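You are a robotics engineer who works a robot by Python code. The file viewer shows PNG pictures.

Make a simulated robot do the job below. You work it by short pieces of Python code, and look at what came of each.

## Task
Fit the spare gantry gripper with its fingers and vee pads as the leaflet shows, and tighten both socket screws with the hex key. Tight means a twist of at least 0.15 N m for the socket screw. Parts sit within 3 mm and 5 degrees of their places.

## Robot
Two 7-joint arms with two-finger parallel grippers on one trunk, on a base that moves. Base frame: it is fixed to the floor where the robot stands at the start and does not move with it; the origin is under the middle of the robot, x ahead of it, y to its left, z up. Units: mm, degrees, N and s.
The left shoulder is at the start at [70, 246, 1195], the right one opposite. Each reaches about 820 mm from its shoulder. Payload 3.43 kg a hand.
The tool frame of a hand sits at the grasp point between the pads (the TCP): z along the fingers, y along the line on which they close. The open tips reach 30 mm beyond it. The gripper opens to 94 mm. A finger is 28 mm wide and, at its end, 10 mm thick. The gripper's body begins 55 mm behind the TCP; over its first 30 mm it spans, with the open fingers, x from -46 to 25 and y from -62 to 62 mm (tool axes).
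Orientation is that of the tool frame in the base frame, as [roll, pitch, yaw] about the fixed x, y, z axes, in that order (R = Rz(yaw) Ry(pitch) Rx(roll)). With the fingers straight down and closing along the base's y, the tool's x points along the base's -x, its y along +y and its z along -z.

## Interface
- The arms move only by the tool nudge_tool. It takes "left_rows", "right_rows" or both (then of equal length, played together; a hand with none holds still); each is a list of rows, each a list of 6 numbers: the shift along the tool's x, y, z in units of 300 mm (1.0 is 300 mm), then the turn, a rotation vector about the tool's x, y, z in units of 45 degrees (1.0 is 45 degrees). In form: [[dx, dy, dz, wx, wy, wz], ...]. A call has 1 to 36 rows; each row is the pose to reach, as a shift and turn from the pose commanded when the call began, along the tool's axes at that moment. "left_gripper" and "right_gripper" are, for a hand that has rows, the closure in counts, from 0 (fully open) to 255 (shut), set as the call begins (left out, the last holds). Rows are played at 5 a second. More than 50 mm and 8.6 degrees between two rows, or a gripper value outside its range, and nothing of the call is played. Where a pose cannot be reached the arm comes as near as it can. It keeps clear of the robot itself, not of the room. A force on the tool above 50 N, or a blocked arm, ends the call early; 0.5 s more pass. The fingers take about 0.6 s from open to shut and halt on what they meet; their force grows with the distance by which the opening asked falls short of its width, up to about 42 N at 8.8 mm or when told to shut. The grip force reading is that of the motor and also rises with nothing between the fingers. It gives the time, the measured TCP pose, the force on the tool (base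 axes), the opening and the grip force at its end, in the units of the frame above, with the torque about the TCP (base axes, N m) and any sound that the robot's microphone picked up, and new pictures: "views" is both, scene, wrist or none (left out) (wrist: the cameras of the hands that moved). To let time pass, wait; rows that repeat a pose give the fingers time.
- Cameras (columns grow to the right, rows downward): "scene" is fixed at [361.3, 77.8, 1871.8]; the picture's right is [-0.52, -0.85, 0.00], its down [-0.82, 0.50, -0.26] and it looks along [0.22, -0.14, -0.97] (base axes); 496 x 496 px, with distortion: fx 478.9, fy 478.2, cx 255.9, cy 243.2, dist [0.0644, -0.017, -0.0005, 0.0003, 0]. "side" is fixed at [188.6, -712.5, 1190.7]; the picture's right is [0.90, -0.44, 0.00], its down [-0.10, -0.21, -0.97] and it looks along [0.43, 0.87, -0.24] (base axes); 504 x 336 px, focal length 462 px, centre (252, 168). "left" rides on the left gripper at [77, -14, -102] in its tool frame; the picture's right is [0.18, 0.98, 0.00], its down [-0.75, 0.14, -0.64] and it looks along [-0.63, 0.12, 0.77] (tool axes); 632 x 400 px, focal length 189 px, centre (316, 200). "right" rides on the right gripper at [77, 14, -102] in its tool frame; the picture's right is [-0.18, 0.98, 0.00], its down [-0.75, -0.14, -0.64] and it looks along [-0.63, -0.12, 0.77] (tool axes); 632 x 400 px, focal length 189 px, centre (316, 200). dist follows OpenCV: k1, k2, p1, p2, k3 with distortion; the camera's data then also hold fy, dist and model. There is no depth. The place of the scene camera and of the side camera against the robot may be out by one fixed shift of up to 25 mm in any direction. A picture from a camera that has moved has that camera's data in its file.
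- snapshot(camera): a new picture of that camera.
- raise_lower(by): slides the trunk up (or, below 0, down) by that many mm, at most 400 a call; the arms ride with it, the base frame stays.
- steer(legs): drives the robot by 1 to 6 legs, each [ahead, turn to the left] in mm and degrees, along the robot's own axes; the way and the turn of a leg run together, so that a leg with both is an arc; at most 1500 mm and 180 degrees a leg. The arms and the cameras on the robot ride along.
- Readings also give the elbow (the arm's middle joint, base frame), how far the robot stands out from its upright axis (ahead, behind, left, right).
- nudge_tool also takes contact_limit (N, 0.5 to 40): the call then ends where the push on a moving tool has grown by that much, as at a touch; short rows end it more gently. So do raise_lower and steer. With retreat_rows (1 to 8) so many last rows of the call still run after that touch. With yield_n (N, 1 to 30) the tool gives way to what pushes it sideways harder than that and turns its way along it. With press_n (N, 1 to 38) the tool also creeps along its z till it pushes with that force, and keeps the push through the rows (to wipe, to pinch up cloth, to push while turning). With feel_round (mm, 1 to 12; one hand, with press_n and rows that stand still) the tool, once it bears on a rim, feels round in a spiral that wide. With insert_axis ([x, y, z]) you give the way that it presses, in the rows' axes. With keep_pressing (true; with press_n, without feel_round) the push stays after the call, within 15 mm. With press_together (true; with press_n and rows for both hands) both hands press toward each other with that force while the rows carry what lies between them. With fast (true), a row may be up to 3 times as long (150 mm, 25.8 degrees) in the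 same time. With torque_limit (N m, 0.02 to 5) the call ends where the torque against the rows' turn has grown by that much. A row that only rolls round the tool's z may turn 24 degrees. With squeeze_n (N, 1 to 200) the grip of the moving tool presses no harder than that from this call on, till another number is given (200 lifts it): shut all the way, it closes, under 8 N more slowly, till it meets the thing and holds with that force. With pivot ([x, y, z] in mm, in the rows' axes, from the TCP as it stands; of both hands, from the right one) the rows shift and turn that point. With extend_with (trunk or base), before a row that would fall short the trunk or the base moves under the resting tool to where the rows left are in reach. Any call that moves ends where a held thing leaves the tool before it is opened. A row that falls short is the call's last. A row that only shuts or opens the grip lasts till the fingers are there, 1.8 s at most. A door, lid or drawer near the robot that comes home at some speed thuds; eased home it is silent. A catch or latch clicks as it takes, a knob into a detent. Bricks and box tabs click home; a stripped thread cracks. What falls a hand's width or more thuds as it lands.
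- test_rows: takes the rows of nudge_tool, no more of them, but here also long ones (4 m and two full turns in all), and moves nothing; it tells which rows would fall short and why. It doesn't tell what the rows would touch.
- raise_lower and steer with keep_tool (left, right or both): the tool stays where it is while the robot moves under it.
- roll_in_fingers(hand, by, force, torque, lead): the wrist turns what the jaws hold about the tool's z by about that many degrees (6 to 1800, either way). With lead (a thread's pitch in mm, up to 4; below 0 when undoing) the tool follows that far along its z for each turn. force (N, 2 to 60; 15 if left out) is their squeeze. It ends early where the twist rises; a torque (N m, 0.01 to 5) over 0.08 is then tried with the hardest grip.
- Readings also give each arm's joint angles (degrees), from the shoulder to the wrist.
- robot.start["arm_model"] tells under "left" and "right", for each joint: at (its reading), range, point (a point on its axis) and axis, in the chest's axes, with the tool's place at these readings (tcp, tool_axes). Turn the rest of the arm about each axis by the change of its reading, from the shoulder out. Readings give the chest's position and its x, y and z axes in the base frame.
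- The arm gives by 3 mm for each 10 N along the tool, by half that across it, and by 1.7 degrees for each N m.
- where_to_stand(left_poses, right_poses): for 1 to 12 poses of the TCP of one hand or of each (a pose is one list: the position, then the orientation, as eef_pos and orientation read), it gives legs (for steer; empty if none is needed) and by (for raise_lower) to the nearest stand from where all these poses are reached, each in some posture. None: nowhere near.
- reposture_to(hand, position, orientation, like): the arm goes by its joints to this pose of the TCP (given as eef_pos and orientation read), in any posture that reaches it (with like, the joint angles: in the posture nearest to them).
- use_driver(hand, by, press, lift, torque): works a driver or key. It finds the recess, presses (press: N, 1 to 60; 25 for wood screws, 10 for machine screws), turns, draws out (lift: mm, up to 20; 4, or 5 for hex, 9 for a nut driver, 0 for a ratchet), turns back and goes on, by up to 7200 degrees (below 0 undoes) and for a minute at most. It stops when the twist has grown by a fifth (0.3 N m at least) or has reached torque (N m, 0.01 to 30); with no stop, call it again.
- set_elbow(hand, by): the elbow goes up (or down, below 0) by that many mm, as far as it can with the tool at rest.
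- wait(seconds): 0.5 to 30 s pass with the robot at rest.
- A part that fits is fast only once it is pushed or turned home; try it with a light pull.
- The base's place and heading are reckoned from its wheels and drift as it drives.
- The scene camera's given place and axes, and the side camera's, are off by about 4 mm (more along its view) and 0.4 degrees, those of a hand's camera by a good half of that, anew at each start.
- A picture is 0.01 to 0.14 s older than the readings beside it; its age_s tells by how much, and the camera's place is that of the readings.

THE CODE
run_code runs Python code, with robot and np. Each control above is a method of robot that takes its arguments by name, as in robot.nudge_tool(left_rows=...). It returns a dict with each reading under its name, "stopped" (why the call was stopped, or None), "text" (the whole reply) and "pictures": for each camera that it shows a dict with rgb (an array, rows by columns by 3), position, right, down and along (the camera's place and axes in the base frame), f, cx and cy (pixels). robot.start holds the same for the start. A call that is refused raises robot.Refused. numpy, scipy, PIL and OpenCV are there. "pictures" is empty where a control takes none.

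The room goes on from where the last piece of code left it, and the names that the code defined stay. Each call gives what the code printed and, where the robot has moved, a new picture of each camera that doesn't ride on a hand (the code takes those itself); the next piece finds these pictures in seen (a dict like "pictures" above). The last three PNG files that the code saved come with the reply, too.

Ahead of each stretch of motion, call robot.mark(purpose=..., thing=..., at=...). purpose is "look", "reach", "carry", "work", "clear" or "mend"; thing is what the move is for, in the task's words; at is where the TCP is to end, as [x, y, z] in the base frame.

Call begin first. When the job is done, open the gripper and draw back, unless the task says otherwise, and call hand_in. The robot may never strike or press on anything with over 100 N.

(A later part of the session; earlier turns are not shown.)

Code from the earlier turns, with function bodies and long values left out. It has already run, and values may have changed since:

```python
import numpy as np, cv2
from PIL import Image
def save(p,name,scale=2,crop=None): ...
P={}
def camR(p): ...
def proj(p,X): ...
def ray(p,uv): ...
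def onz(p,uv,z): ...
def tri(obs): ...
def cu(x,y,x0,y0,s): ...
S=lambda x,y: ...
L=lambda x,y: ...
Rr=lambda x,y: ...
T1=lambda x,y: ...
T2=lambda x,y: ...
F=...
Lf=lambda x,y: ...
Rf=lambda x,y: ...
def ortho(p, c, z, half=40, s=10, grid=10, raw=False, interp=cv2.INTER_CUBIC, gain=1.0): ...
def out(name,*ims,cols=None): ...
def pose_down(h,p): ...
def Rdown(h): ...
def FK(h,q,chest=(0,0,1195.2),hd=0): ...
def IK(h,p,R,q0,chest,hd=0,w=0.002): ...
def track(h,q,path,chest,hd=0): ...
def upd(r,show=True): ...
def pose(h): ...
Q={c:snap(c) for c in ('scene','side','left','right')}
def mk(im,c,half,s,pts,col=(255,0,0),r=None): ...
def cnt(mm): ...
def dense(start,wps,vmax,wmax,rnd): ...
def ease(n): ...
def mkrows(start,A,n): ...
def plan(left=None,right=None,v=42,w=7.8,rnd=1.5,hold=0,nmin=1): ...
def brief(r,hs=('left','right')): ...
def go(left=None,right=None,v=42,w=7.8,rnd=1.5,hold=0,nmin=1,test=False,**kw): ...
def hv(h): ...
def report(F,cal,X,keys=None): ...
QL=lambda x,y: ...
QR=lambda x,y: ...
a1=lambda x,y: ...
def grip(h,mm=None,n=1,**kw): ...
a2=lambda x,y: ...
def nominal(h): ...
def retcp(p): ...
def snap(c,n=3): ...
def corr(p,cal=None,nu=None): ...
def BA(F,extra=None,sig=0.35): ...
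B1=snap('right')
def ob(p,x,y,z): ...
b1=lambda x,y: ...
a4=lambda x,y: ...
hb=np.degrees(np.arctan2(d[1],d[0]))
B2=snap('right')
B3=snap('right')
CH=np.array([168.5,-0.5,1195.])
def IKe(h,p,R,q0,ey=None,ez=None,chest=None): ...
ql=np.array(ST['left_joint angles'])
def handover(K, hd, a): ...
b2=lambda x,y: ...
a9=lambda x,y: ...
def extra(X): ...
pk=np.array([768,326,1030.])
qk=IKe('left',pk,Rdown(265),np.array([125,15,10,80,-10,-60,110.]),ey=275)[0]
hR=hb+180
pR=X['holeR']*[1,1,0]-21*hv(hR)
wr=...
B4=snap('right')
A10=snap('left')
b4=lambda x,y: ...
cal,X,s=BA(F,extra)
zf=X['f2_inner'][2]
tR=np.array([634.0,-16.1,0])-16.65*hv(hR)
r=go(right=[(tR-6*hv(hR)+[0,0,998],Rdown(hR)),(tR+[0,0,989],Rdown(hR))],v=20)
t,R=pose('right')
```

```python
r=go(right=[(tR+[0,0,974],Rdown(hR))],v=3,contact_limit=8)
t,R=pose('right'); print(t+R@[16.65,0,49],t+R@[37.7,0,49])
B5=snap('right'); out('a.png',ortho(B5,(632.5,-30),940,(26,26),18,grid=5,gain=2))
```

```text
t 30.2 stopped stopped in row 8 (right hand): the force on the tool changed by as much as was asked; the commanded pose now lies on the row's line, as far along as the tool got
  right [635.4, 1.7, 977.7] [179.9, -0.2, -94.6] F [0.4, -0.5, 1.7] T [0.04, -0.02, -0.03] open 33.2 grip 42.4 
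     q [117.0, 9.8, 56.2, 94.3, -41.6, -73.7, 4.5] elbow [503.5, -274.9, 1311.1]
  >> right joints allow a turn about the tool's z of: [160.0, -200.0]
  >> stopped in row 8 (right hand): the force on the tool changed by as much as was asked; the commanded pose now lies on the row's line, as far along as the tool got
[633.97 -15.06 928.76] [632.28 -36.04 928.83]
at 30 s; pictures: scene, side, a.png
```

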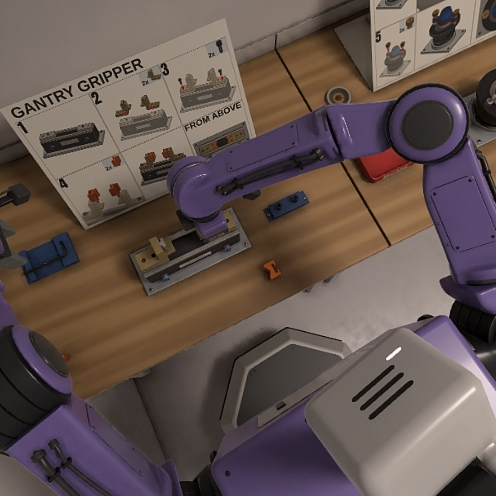

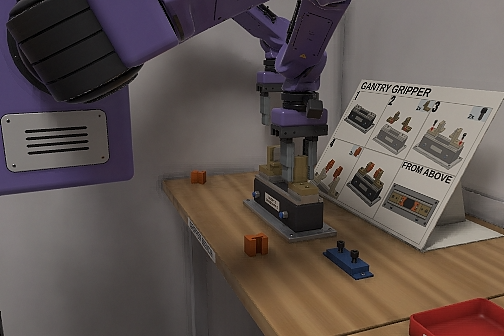

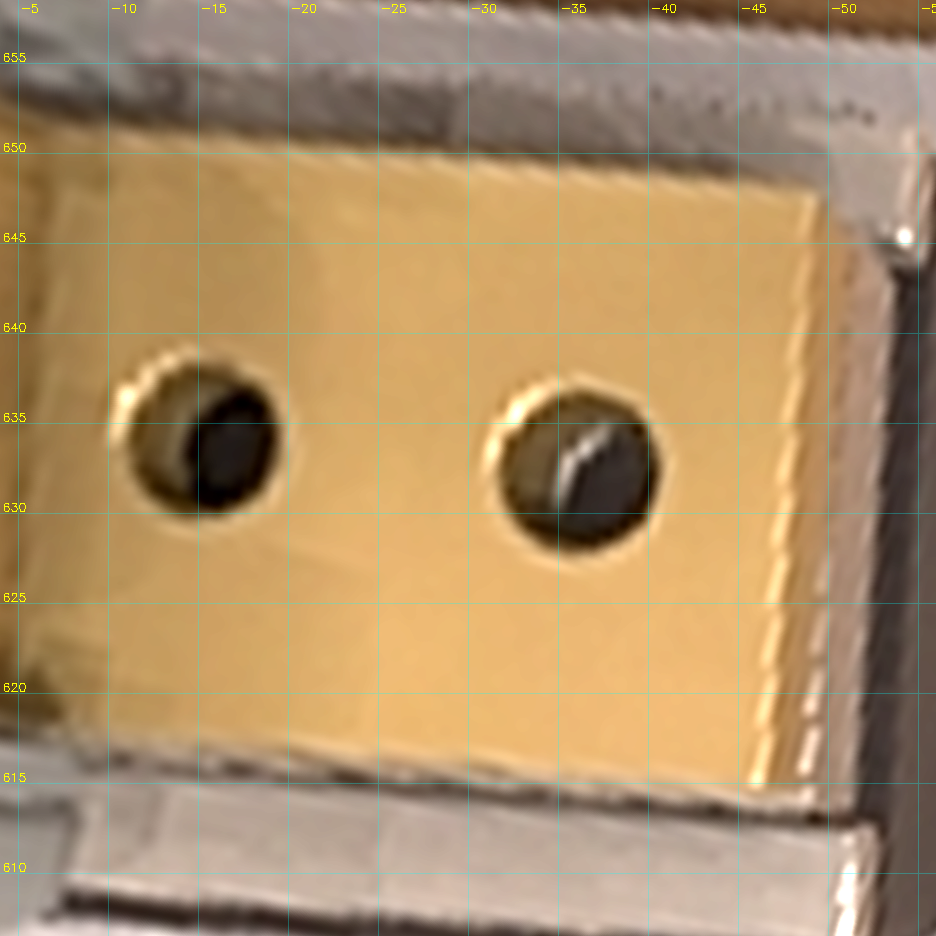

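```python
def toolray(p,uv):
    o,d=ray(corr(p),uv); t,R=p['tcp']; return R.T@(o-t),R.T@d
def onx(p,uv,x):
    o,d=toolray(p,uv); return o+d*(x-o[0])/d[0]
for nm,(x,y) in {'R tip inner':(783,645),'tip outer':(862,640),'below step':(910,738),'step outer':(958,740),'mid outer':(1020,900),'base outer':(1093,1015),'carriage':(1125,1018),'inner base':(868,1060)}.items():
    print(nm,onx(B2,cu(x,y,220,40,6),14),onx(B2,cu(x,y,220,40,6),12))
for nm,(x,y) in {'L tip inner':(327,725),'tip outer':(262,735),'below step':(215,845),'step outer':(163,865),'mid outer':(118,965),'base outer':(25,1150)}.items():
    print(nm,onx(B2,cu(x,y,220,40,6),14))
Sd=snap('side',6); save(Sd,'a.png',12,(250,90,340,200)); save(Sd,'b.png',16,(320,230,380,290))
```

```text
R tip inner [14.   29.59 31.46] [12.   30.01 35.59]
tip outer [14.   38.87 29.16] [12.   39.58 33.22]
below step [14.   39.29  4.81] [12.   40.02  8.12]
step outer [14.   43.77  2.92] [12.   44.64  6.16]
mid outer [ 14.    42.18 -24.22] [ 12.    43.   -21.81]
base outer [ 14.    43.31 -38.89] [ 12.    44.16 -36.94]
carriage [ 14.    45.37 -39.63] [ 12.    46.29 -37.7 ]
inner base [ 14.    26.21 -40.58] [ 12.    26.53 -38.69]
L tip inner [ 14.   -29.76  31.  ]
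tip outer [ 14.   -38.78  31.33]
below step [ 14.   -38.64   5.7 ]
step outer [ 14.   -44.23   3.19]
mid outer [ 14.   -43.81 -14.41]
base outer [ 14.   -44.18 -38.64]
at 30 s; pictures: a.png, b.png
```

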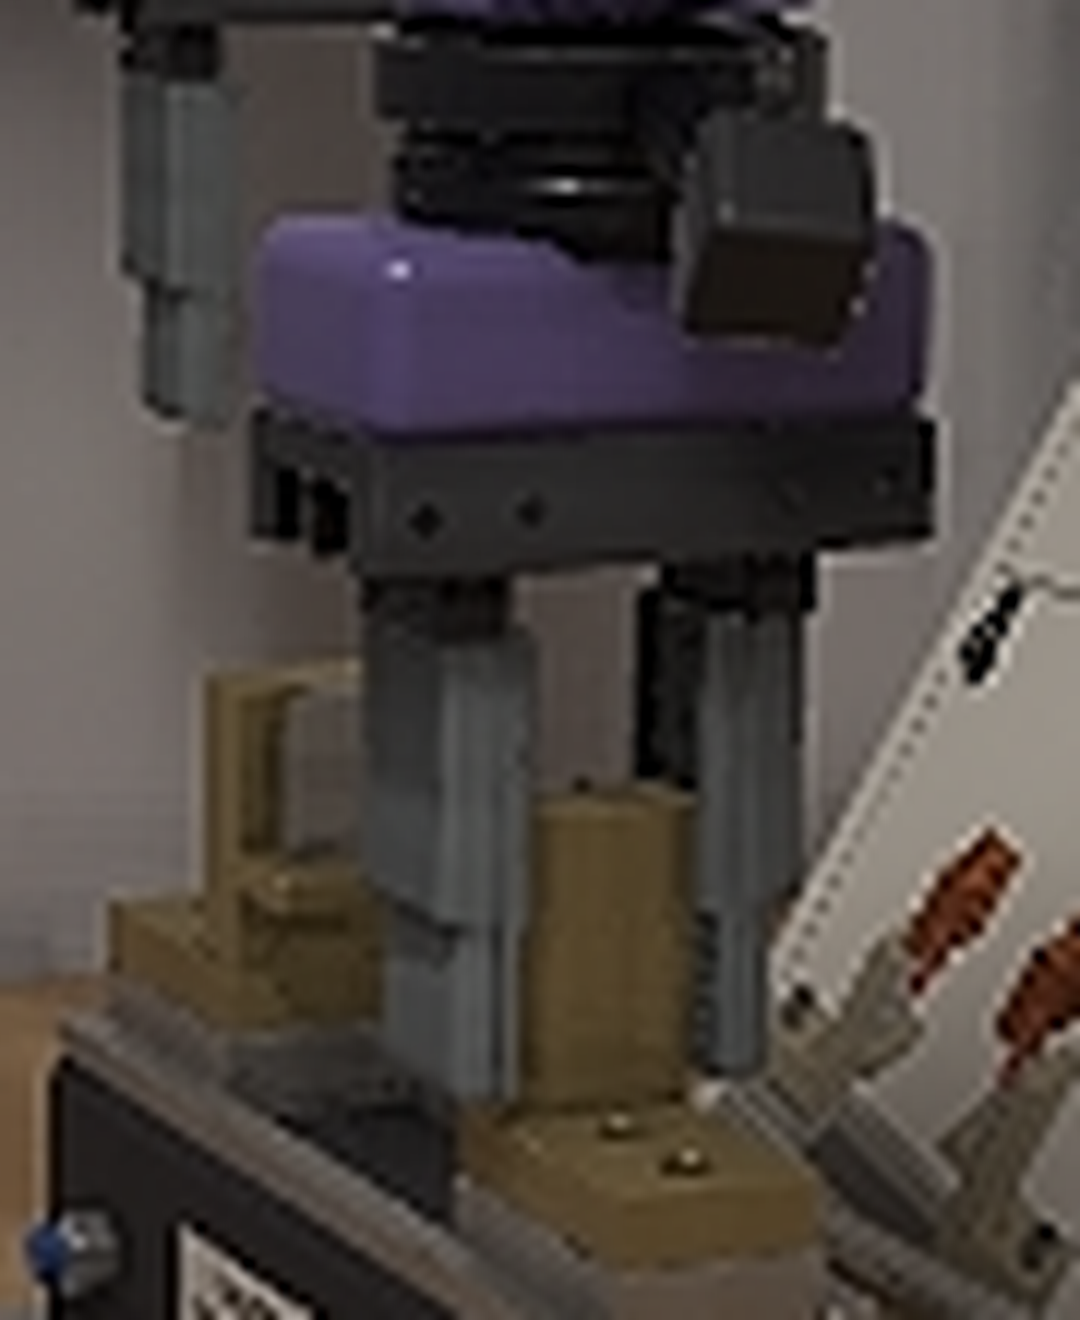

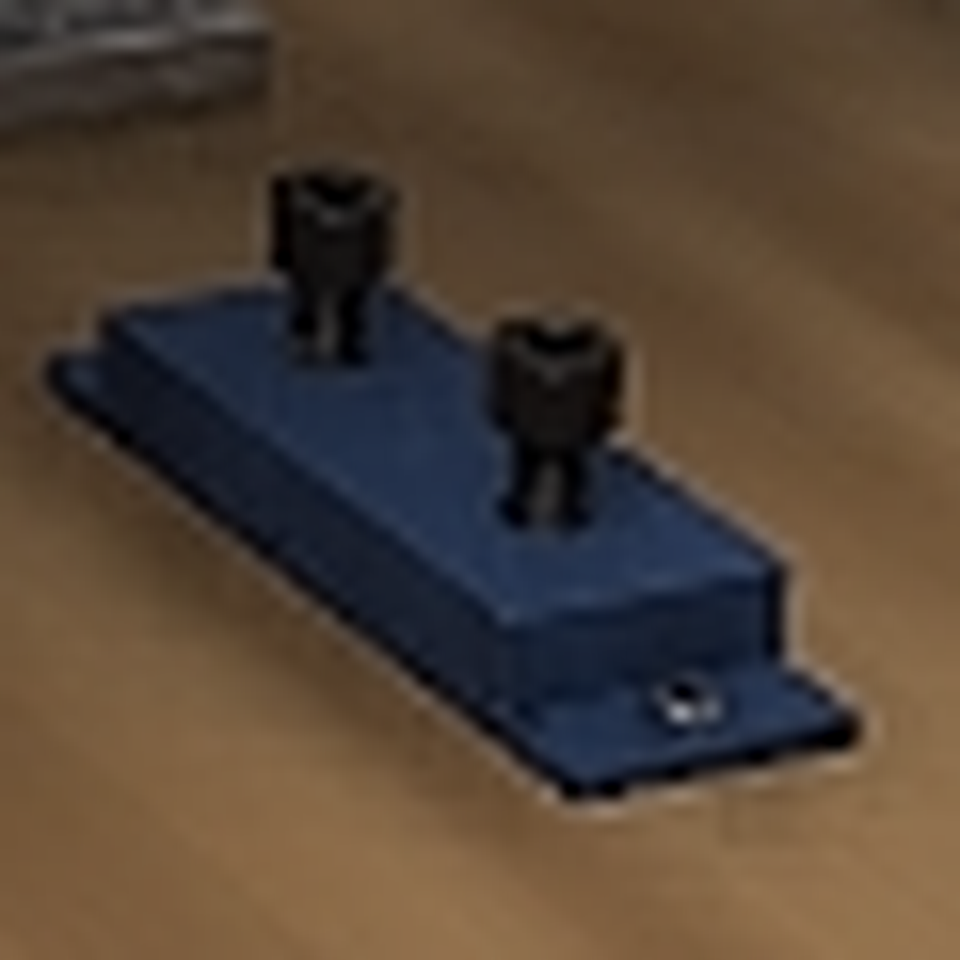

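```python
robot.mark(purpose='clear',thing='second finger',at=[635,2,1010])
r=grip('right',48)
B6=snap('right')
robot.mark(purpose='reach',thing='first socket screw',at=[622,-156,903])
t,R=pose('right'); sA=X['screwA']*[1,1,0]
r=go(right=[(t+[0,-2,45],R),(np.array([626,-110,1005.]),Rdown(hR)),(sA+[0,0,930],Rdown(hR))])
B7=snap('right'); save(B7,'a.png',8,(250,80,390,220)); save(B7,'b.png',2)
```

```text
t 30.5 stopped None
  right [635.7, 1.7, 977.5] [179.9, -0.2, -94.6] F [0.1, 1.6, -0.3] T [0.03, -0.03, 0.03] open 48.2 grip 0.0 
     q [117.0, 9.8, 56.2, 94.3, -41.6, -73.7, 4.5] elbow [503.5, -274.9, 1311.1]
  >> right joints allow a turn about the tool's z of: [160.0, -200.0]
t 32.7 stopped None
  right [620.5, -157.9, 928.2] [-180.0, 0.1, -95.2] F [0.7, 0.7, -0.6] T [0.0, -0.02, -0.02] open 48.2 grip 0.0 
     q [118.6, 35.7, 45.0, 112.1, -58.0, -67.1, -3.3] elbow [465.8, -400.2, 1293.6]
  >> right joints allow a turn about the tool's z of: [240.0, -180.0]
at 33 s; pictures: scene, side, a.png, b.png
```

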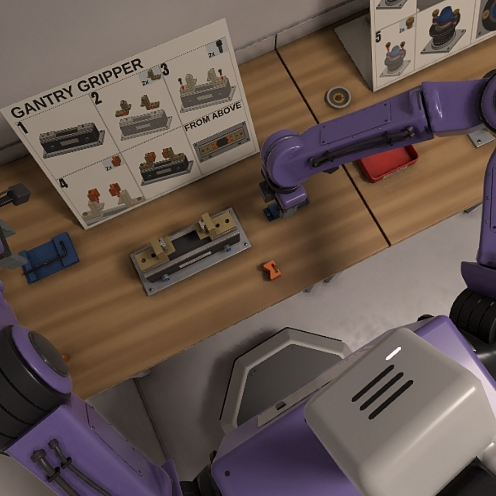

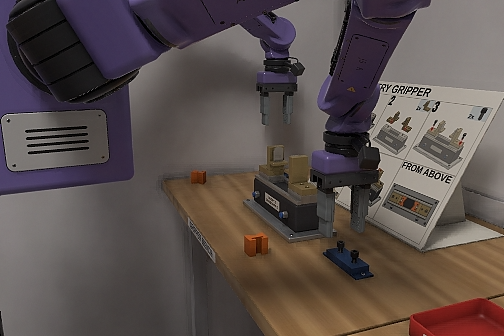

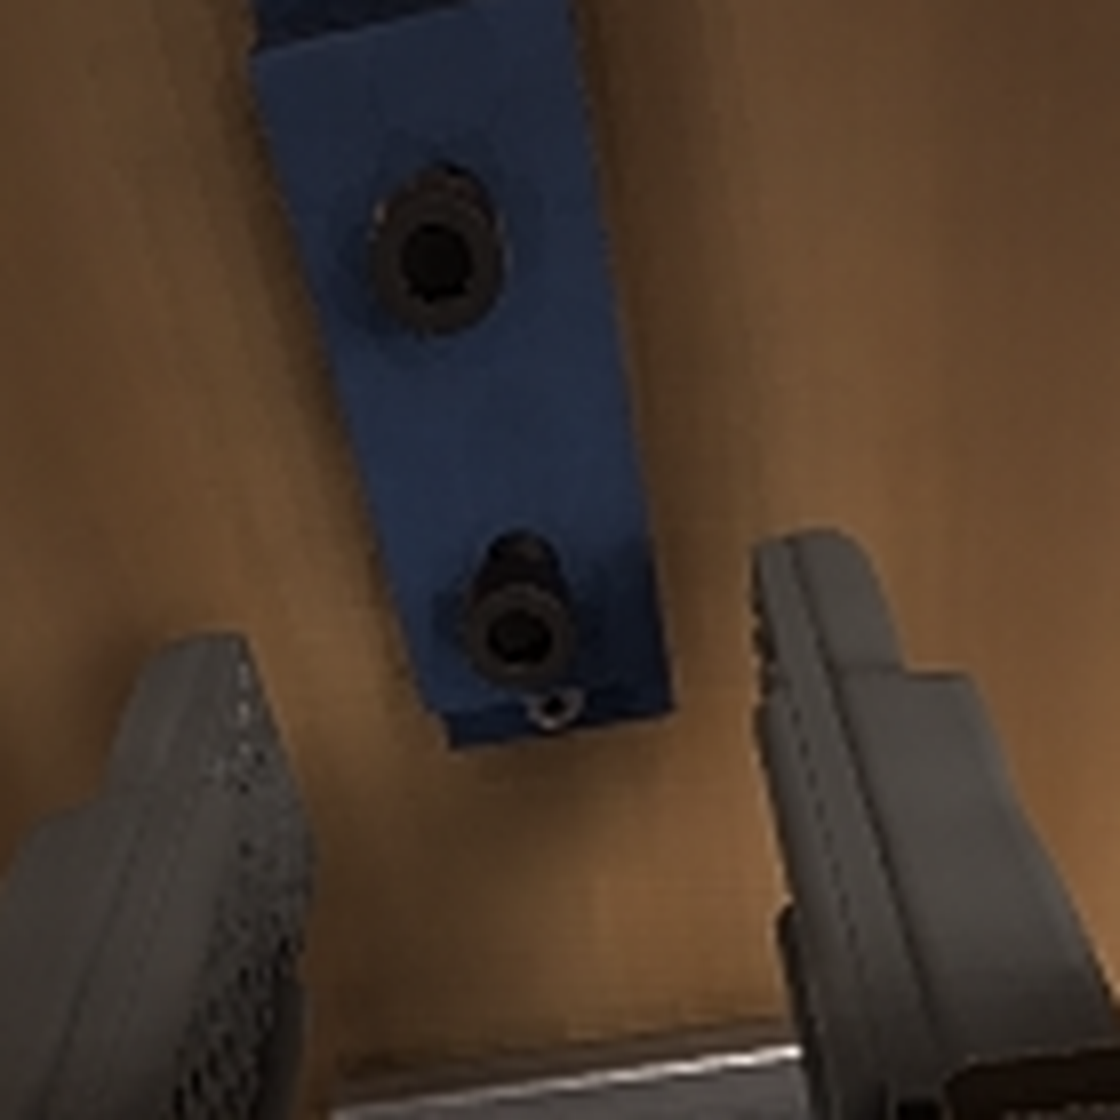

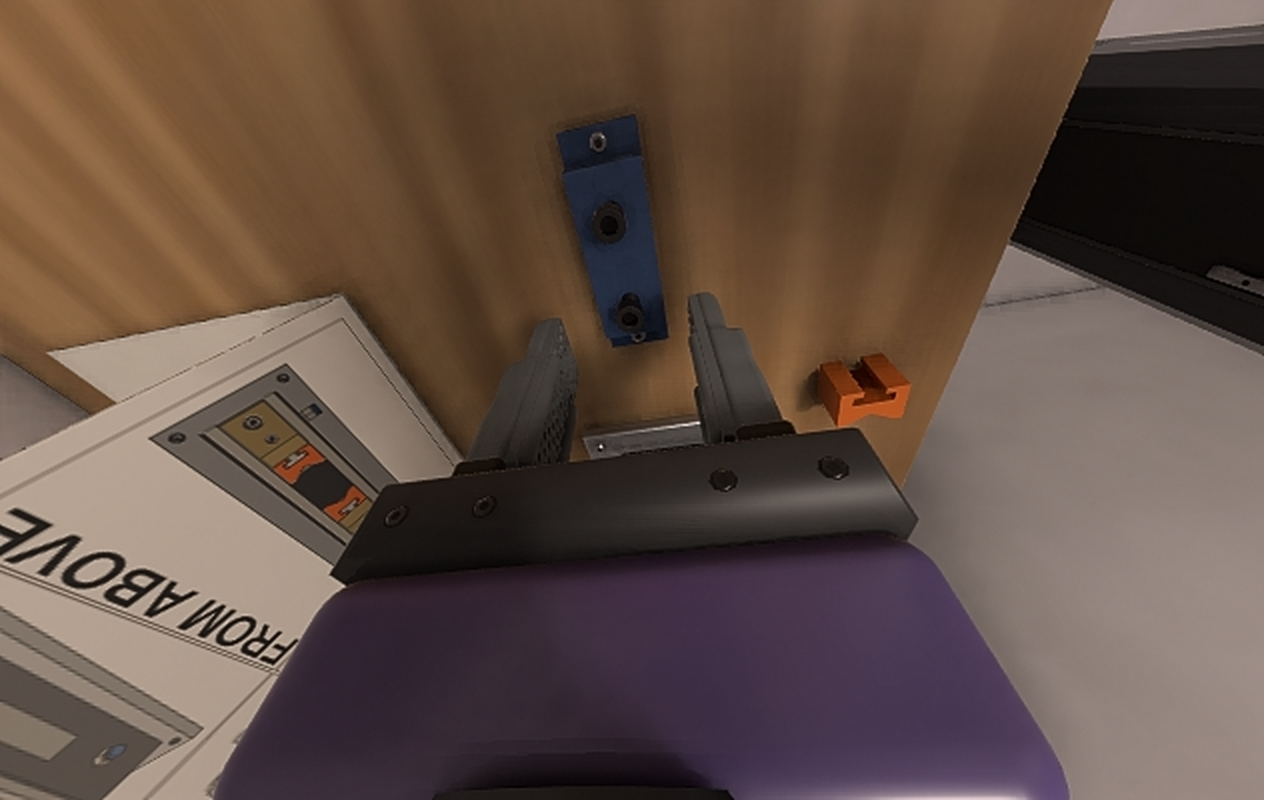

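```python
b7=lambda x,y:(B7,cu(x,y,250,80,8)); sd=lambda x,y:(Sd,cu(x,y,320,230,16))
F['screwA']=[o for o in F['screwA'] if o[0] is not Q['right'] and o[0] is not P['side']]+[b7(519,635),sd(333,188)]
F['screwB']=[o for o in F['screwB'] if o[0] is not Q['right'] and o[0] is not P['side']]+[b7(437,263),sd(558,338)]
F['tab2'].append(b7(553,708)); F['tabscrew'].append((B7,np.array([598/2,142/2])))
F['blk1']=[b7(255,61),b1(399,147),sd(782,566)]
cal,X,s=BA(F,extra); print(cal); report(F,cal,X,['screwA','screwB','blk1','tab2','tabscrew','holeR','holeL'])
out('a.png',ortho(B7,X['screwA'],X['screwA'][2],12,25,grid=5,gain=3),ortho(B7,X['screwB'],X['screwB'][2],12,25,grid=5,gain=3),ortho(B1,X['screwB'],X['screwB'][2],12,25,grid=5,gain=3),
  ortho(B7,X['screwA'],X['blk1'][2],12,25,grid=5,gain=3),ortho(B1,X['screwA'],X['blk1'][2],12,25,grid=5,gain=3),ortho(B1,X['screwB'],X['blk1'][2],12,25,grid=5,gain=3),cols=3)
```

```text
{'scene': array([ 0.05,  0.98,  6.03,  0.17, -0.43,  0.05]), 'side': array([ 0.57, -1.23, -1.3 ,  0.42,  0.19, -0.21]), 'left': array([-0.92,  0.36, -0.3 ,  0.07,  0.26, -0.14]), 'right': array([ 1.49, -1.05, -0.69,  0.11,  0.09,  0.11]), 'shift': array([ -2.43,  -6.62, -13.11]), 'drift': array([ 0.8 , -0.12,  0.01])}
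screwA [ 621.71 -156.44  878.33] [('le', [-0.2, 0.1]), ('sc', [0.0, -0.1]), ('le', [-0.1, 0.0]), ('ri', [0.3, 0.3]), ('ri', [-0.4, 0.7]), ('si', [0.1, 0.4])]
screwB [ 617.96 -196.46  879.22] [('le', [0.4, -0.1]), ('sc', [0.4, -0.1]), ('le', [-0.4, -0.4]), ('ri', [0.1, -0.1]), ('ri', [-0.2, 0.6]), ('si', [-0.2, 0.1])]
blk1 [ 631.61 -214.79  860.08] [('ri', [-0.1, -0.2]), ('ri', [-0.3, 0.2]), ('si', [-0.1, 0.2])]
tab2 [ 622.94 -132.64  853.26] [('le', [0.1, 0.4]), ('ri', [0.3, 0.5]), ('le', [-0.1, 0.0]), ('sc', [0.1, -0.1]), ('ri', [0.6, -0.2])]
tabscrew [ 615.74 -220.73  852.79] [('si', [-0.3, 0.1]), ('le', [0.0, 0.8]), ('sc', [-0.1, -0.5]), ('le', [-0.1, 0.3]), ('ri', [0.2, 0.1]), ('le', [0.2, 0.2]), ('ri', [0.3, 0.0]), ('ri', [0.1, -0.1])]
holeR [632.05 -36.73 926.96] [('si', [0.0, -0.2]), ('le', [0.2, -0.0]), ('ri', [-0.2, -0.2]), ('le', [0.2, 0.3]), ('ri', [-0.3, -0.2]), ('ri', [-0.3, 0.1]), ('ri', [0.3, -0.1])]
holeL [647.17 142.83 927.1 ] [('si', [-0.1, 0.2]), ('le', [-0.0, -0.3]), ('ri', [-0.0, -0.4]), ('sc', [0.2, -0.1]), ('le', [0.1, 0.1]), ('le', [0.1, -0.0])]
at 33 s; pictures: a.png
```

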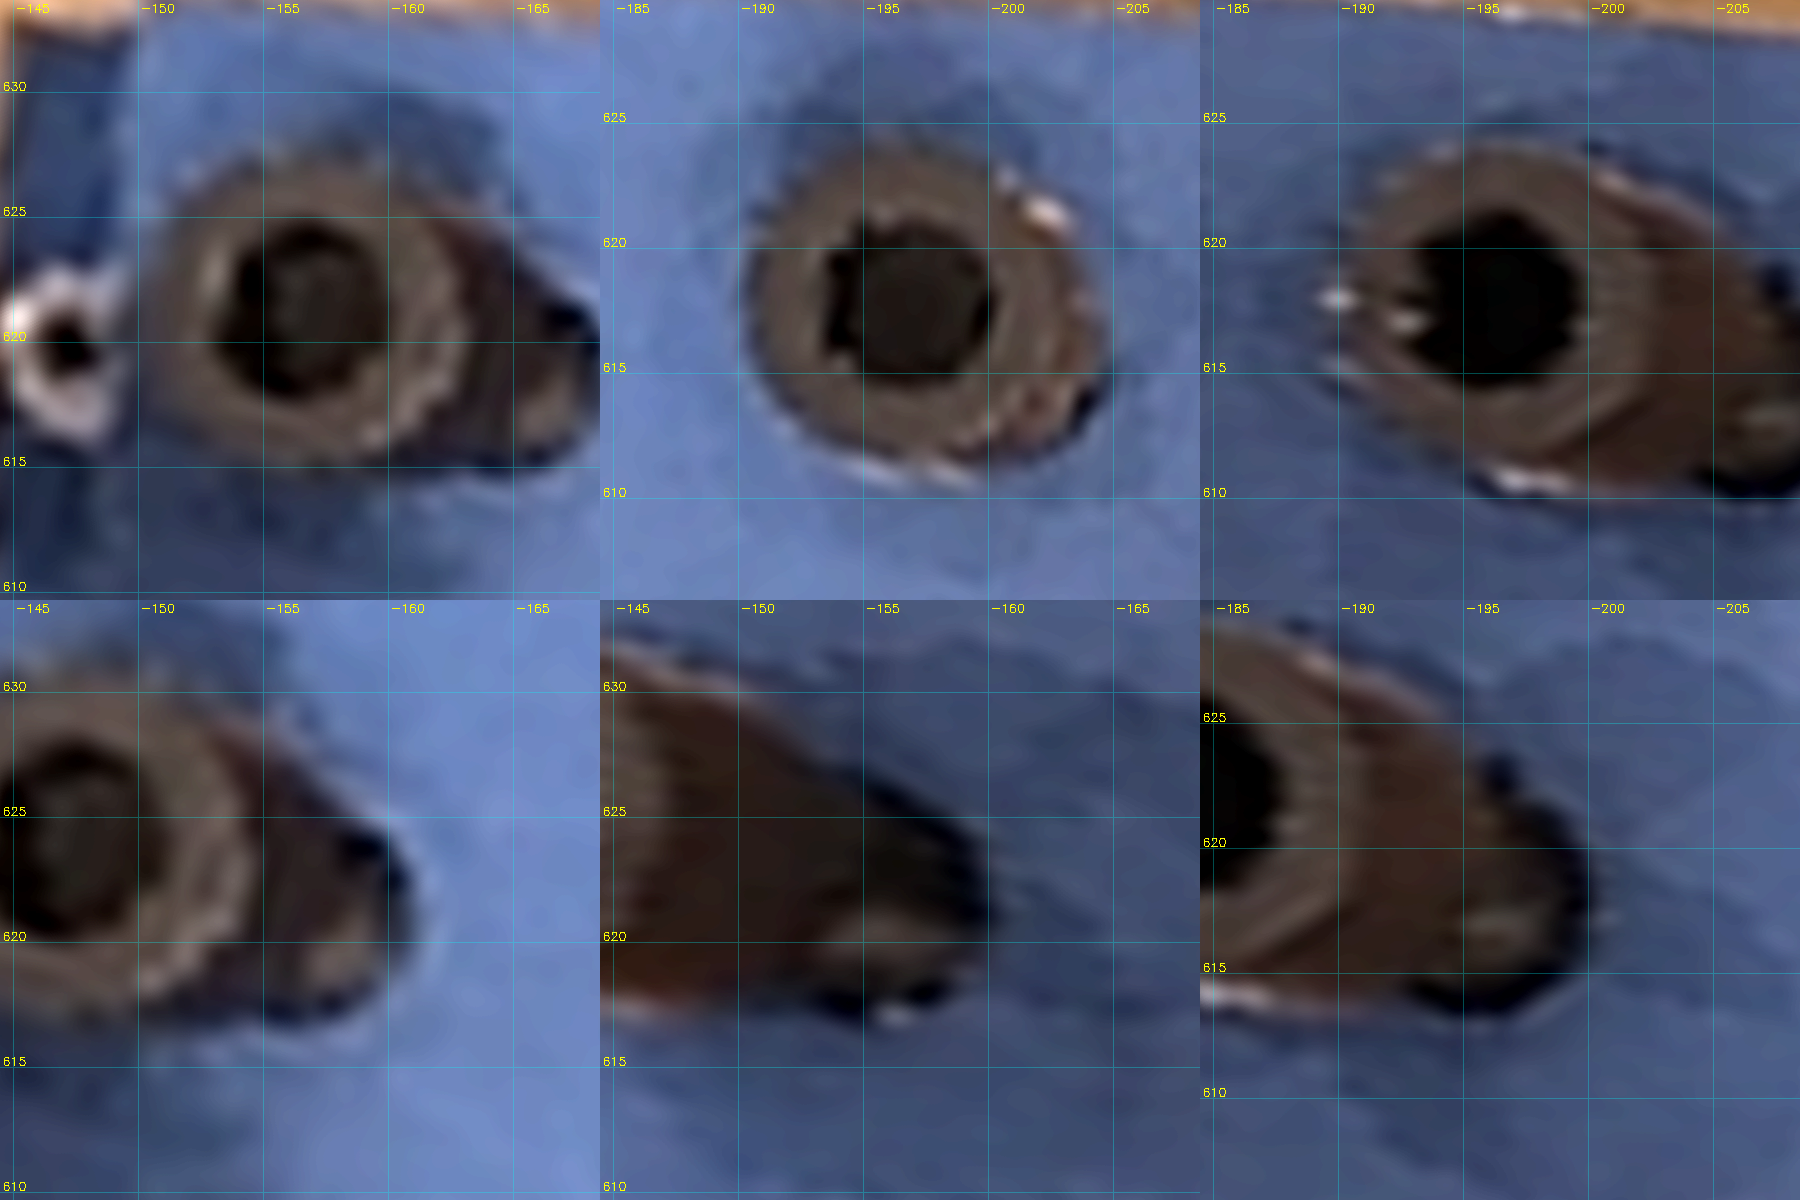

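```python
sA=np.array([621.4,-156.7,0])
r=go(right=[(sA+[0,0,902.5],Rdown(hR))],v=12,right_gripper=cnt(24))
B8=snap('right'); save(B8,'a.png',8,(250,100,390,220))
```

```text
t 34.1 stopped None
  right [622.0, -157.0, 902.9] [180.0, 0.1, -94.8] F [-0.1, 0.5, -0.5] T [0.02, -0.02, 0.02] open 24.1 grip 0.1 
     q [115.4, 34.0, 43.9, 110.4, -61.0, -63.9, -4.0] elbow [473.2, -392.3, 1283.2]
  >> right joints allow a turn about the tool's z of: [250.0, -180.0]
at 34 s; pictures: scene, side, a.png
```

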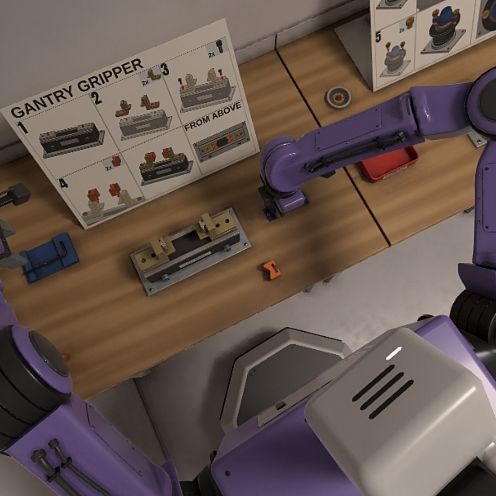

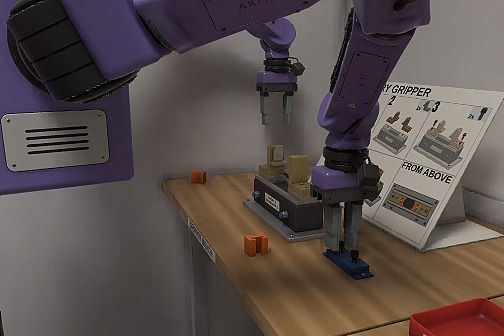

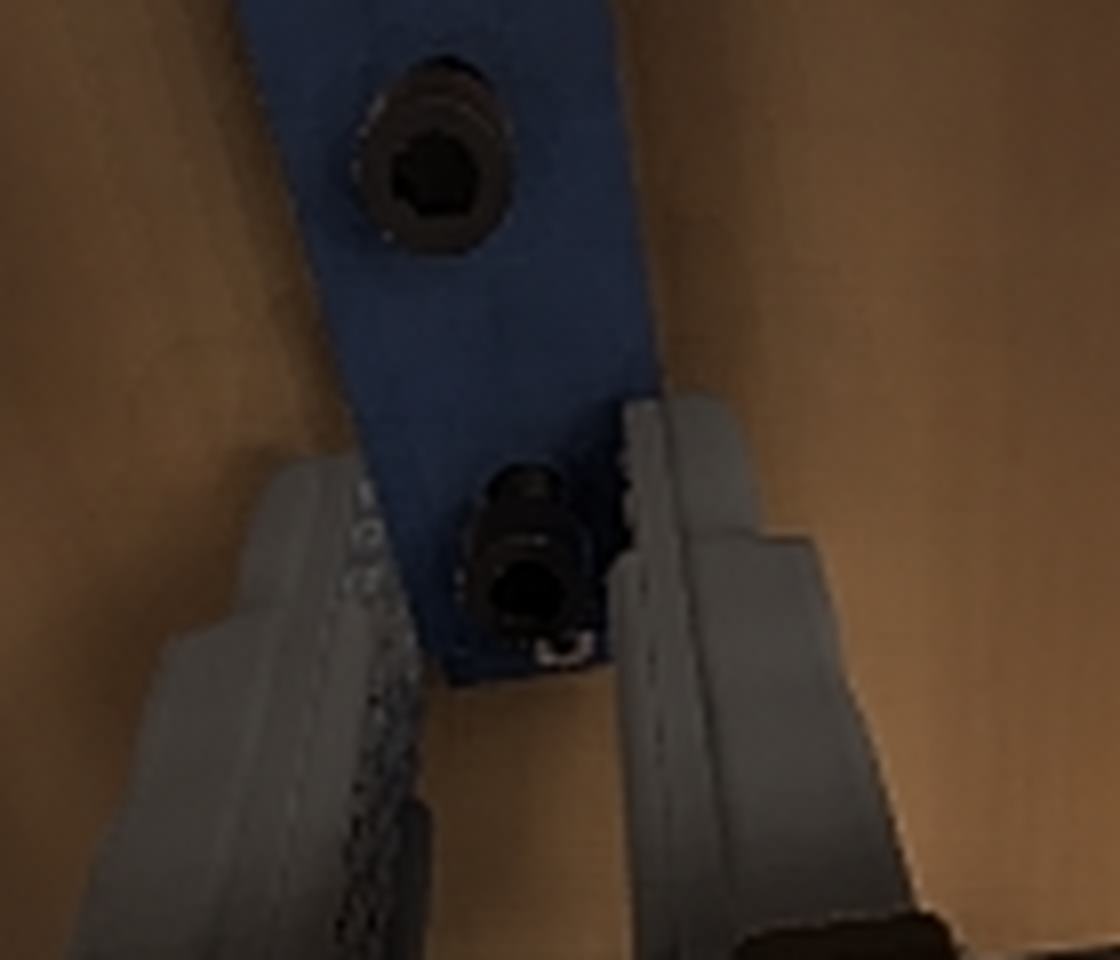

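```python
r=grip('right'); B9=snap('right')
robot.mark(purpose='carry',thing='first socket screw',at=[632,-37,980])
t,R=pose('right'); hoR=np.array([632.3,-36.4,0])
r=go(right=[(t+[0,0,35],R),(np.array([624,-130,985.]),Rdown(hR)),(hoR+[-1,-12,1010],Rdown(hR)),(hoR+[0,0,1000],Rdown(hR))],v=35,rnd=1.0)
B10=snap('right'); Sd2=snap('side',6)
def crop(p,box,s,gain=1):
    im=Image.fromarray(np.clip(p['rgb'].astype(float)*gain,0,255).astype(np.uint8)).crop(box); return np.array(im.resize((im.width*s,im.height*s),Image.LANCZOS))
out('a.png',crop(B9,(280,130,350,200),12,2),crop(B10,(280,130,350,200),12,2)); save(Sd2,'b.png',14,(275,130,345,200))
```

```text
t 34.6 stopped None
  right [622.3, -157.0, 902.8] [180.0, 0.1, -94.8] F [0.2, 0.9, 0.7] T [0.01, -0.01, -0.02] open 12.0 grip 41.9 
     q [115.4, 34.0, 43.9, 110.3, -61.0, -63.9, -4.1] elbow [473.2, -392.3, 1283.2]
  >> right joints allow a turn about the tool's z of: [250.0, -180.0]
t 36.7 stopped None
  right [633.4, -36.5, 999.7] [180.0, 0.1, -94.8] F [0.3, 0.5, -0.2] T [-0.01, 0.02, 0.01] open 12.0 grip 42.4 
     q [121.1, 16.8, 55.4, 100.2, -41.0, -74.8, 2.9] elbow [488.8, -310.2, 1324.9]
  >> right joints allow a turn about the tool's z of: [190.0, -220.0]
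at 37 s; pictures: scene, side, a.png, b.png
```

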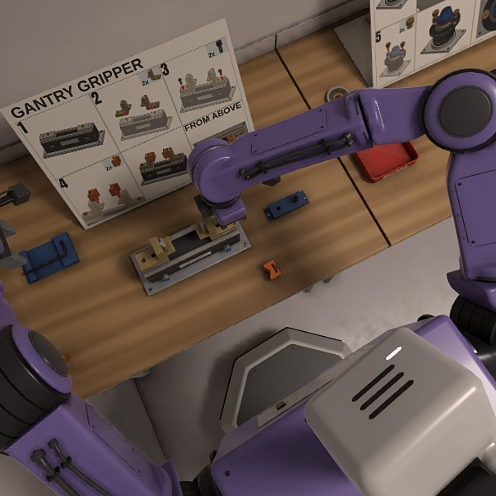

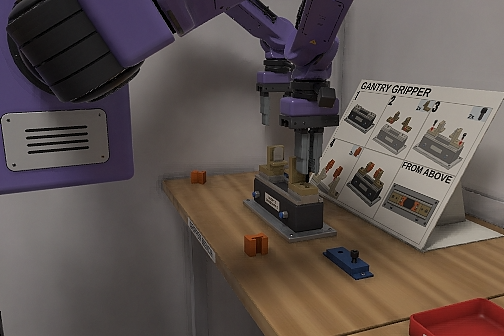

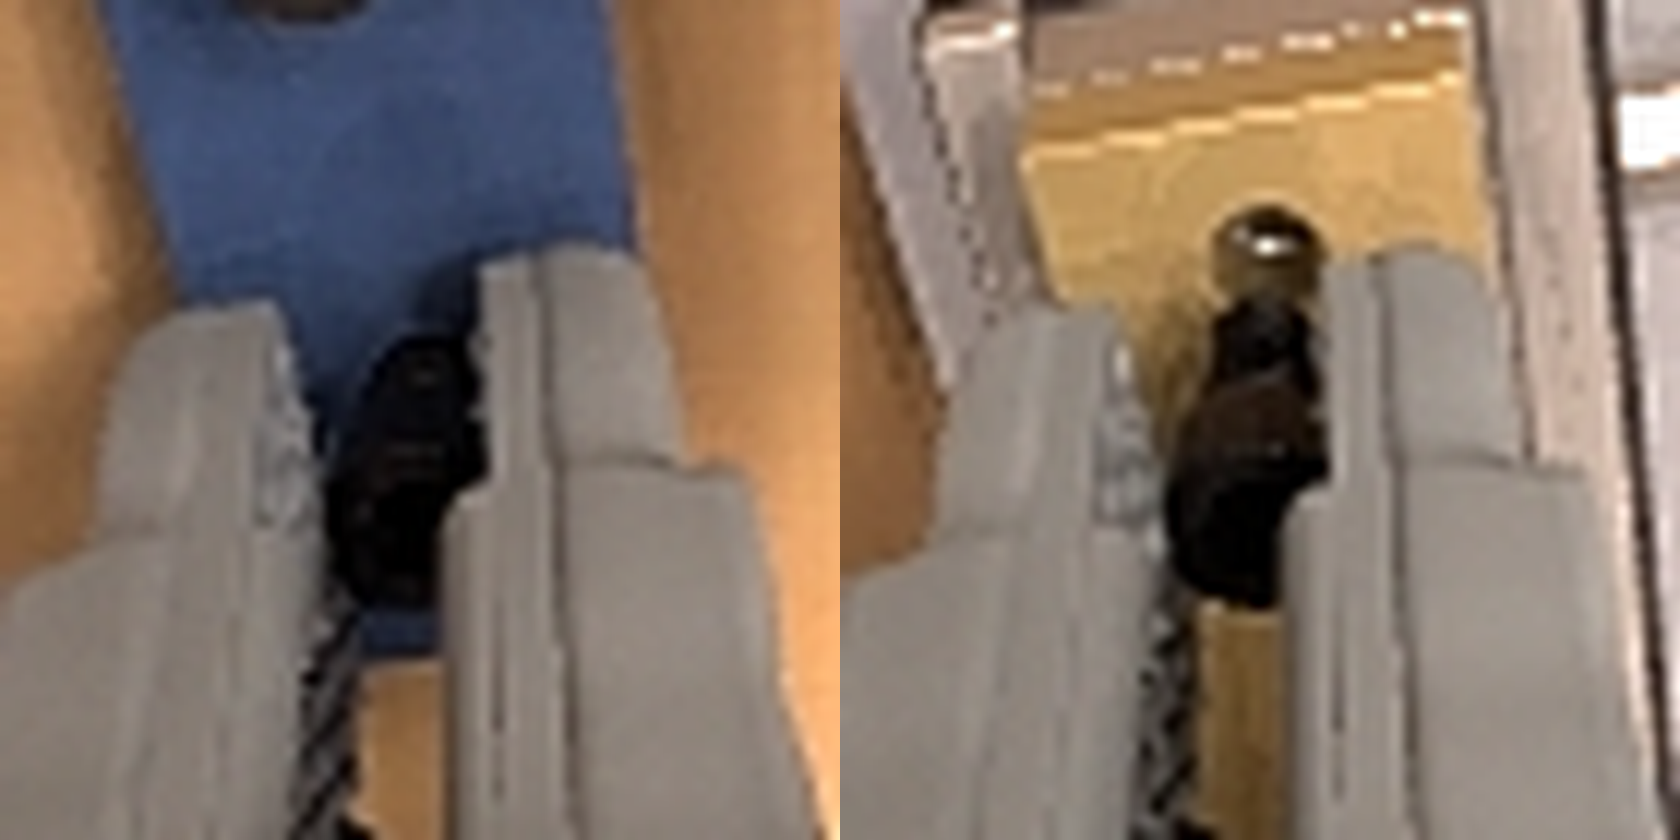

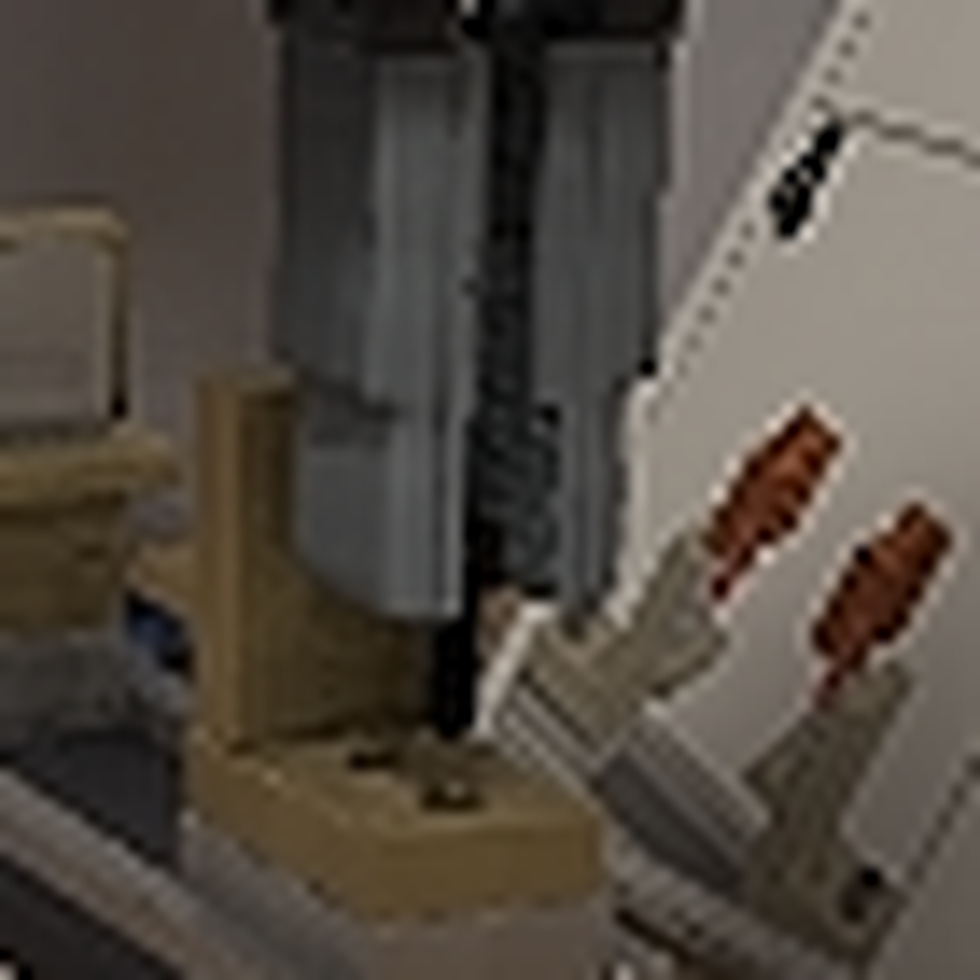

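```python
print(onz(corr(B10),cu(1268-840,257,280,130,12),940))
r=go(right=[(np.array([632.3,-36.6,996]),Rdown(hR)),(np.array([632.2,-36.8,972]),Rdown(hR))],v=4,rnd=0.5,contact_limit=5)
B11=snap('right'); out('a.png',crop(B11,(280,130,350,200),12,2))
```

```text
[632.53 -38.29 940.  ]
t 39.0 stopped stopped in row 9 (right hand): the force on the tool changed by as much as was asked; the commanded pose now lies on the row's line, as far along as the tool got
  right [631.5, -36.2, 977.6] [-179.6, 0.0, -95.3] F [2.1, -0.6, -0.1] T [-0.03, 0.01, -0.03] open 11.9 grip 41.8 
     q [119.0, 16.2, 54.2, 100.6, -44.6, -71.9, 4.0] elbow [492.1, -306.4, 1317.6]
  >> right joints allow a turn about the tool's z of: [180.0, -200.0]
  >> stopped in row 9 (right hand): the force on the tool changed by as much as was asked; the commanded pose now lies on the row's line, as far along as the tool got
at 39 s; pictures: scene, side, a.png
```

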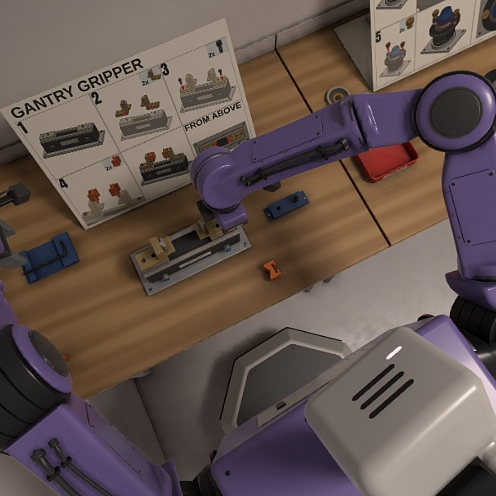

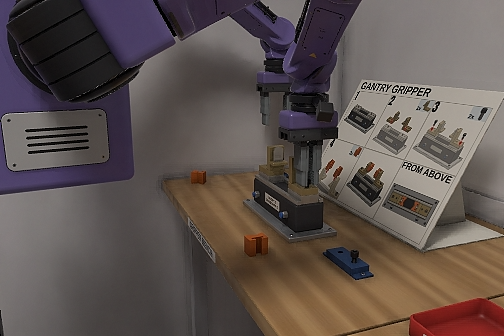

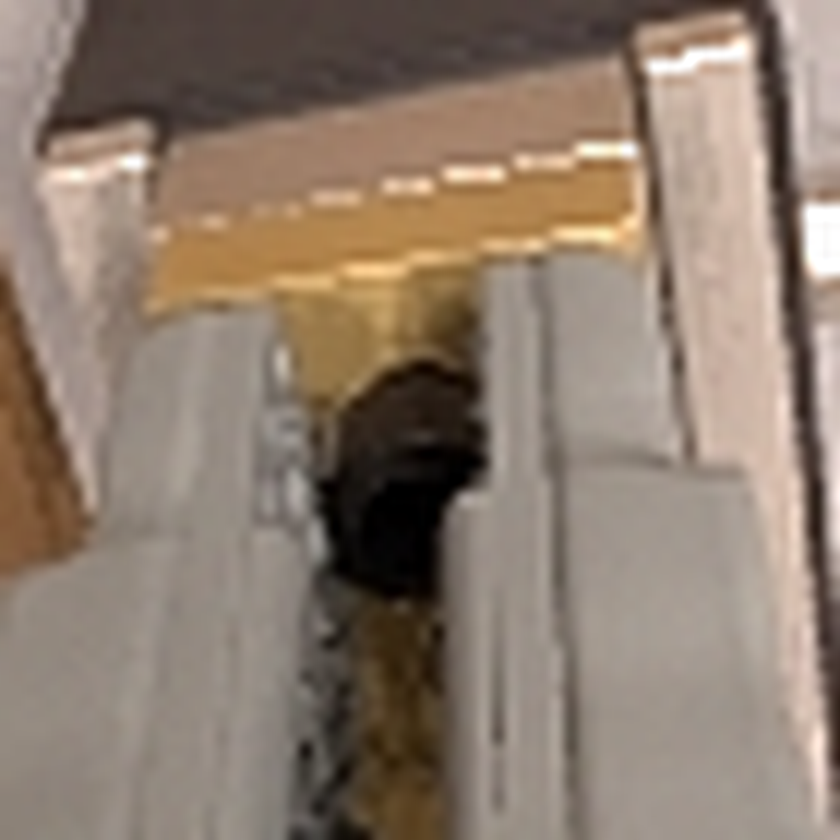

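```python
robot.mark(purpose='work',thing='first socket screw',at=[632,-37,972])
t,R=pose('right')
r=go(right=[(t+[0.9,-0.4,-0.5],Rdown(hR))],v=3)
r=upd(robot.roll_in_fingers(hand='right',by=540,force=15,torque=0.05,lead=1.25),False); brief(r,['right'])
B12=snap('right'); Sd3=snap('side',6); out('a.png',crop(B12,(280,130,350,200),12,2),crop(Sd3,(275,140,345,210),12,1.5))
```

```text
t 39.5 stopped None
  right [631.7, -36.1, 977.6] [179.9, -0.2, -94.8] F [0.1, -2.0, -0.4] T [0.02, -0.16, 0.01] open 11.9 grip 41.6 
     q [118.7, 16.1, 54.3, 100.1, -43.9, -72.6, 3.3] elbow [496.8, -306.0, 1314.2]
  >> right joints allow a turn about the tool's z of: [180.0, -200.0]
t 78.5 stopped None
  right [632.5, -37.0, 974.4] [179.5, -0.7, -94.4] F [-0.6, -0.7, 0.1] T [-0.02, -0.02, 0.02] open 21.2 grip 0.1 
     q [106.2, 22.2, 67.9, 99.5, -51.5, -86.9, 12.0] elbow [508.9, -331.7, 1260.1]
  >> fingers rolled: 540.0
  >> strokes: 5
at 79 s; pictures: scene, side, a.png
```

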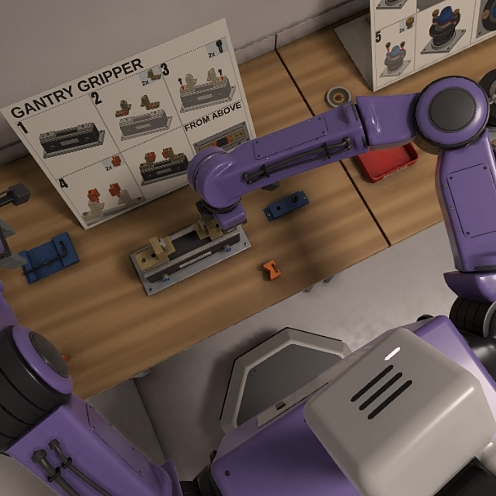

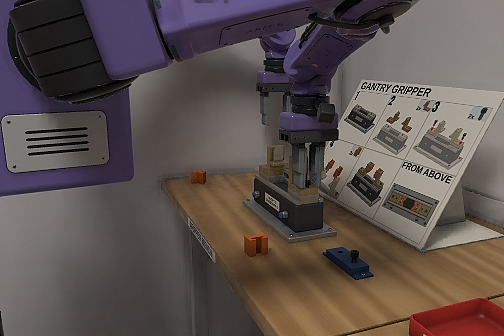

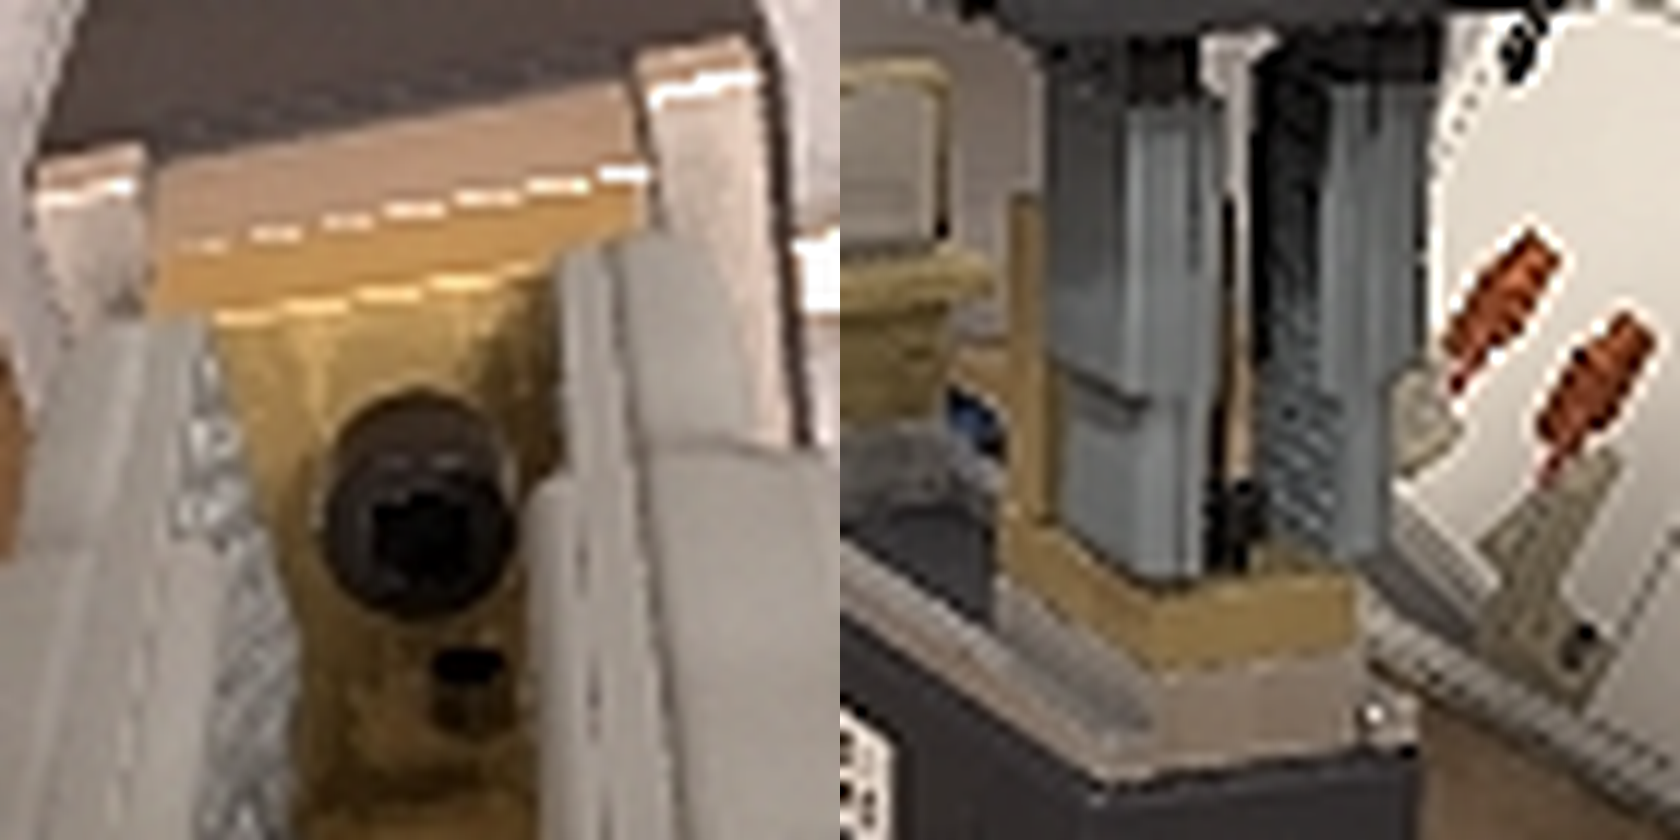

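```python
def zat(p,uv,xy):
    o,d=ray(corr(p),uv); s=((np.array(xy)-o[:2])@d[:2])/(d[:2]@d[:2]); return o+s*d
print('now',zat(B12,cu(420,535,280,130,12),(632.2,-36.7)))
print('before',zat(B11,cu(412,520,280,130,12),(632.2,-36.7)))
print('in block',zat(B8,cu(526,591,250,100,8),(621.4,-156.7)))
ims=[mk(ortho(p,(632.2,-36.7),z,12,20,grid=5,gain=3),(632.2,-36.7),12,20,[(632.2,-36.7)],r=6.5) for p,z in ((B11,953.8),(B12,953.8),(B12,951.5),(B12,950))]
ims+=[mk(ortho(B8,(621.4,-156.7),879,12,20,grid=5,gain=3),(621.4,-156.7),12,20,[(621.4,-156.7)],r=6.5)]
out('a.png',*ims,cols=3)
```

```text
now [632.46 -36.77 950.03]
before [632.14 -36.68 952.78]
in block [ 621.51 -156.73  878.22]
at 79 s; pictures: a.png
```

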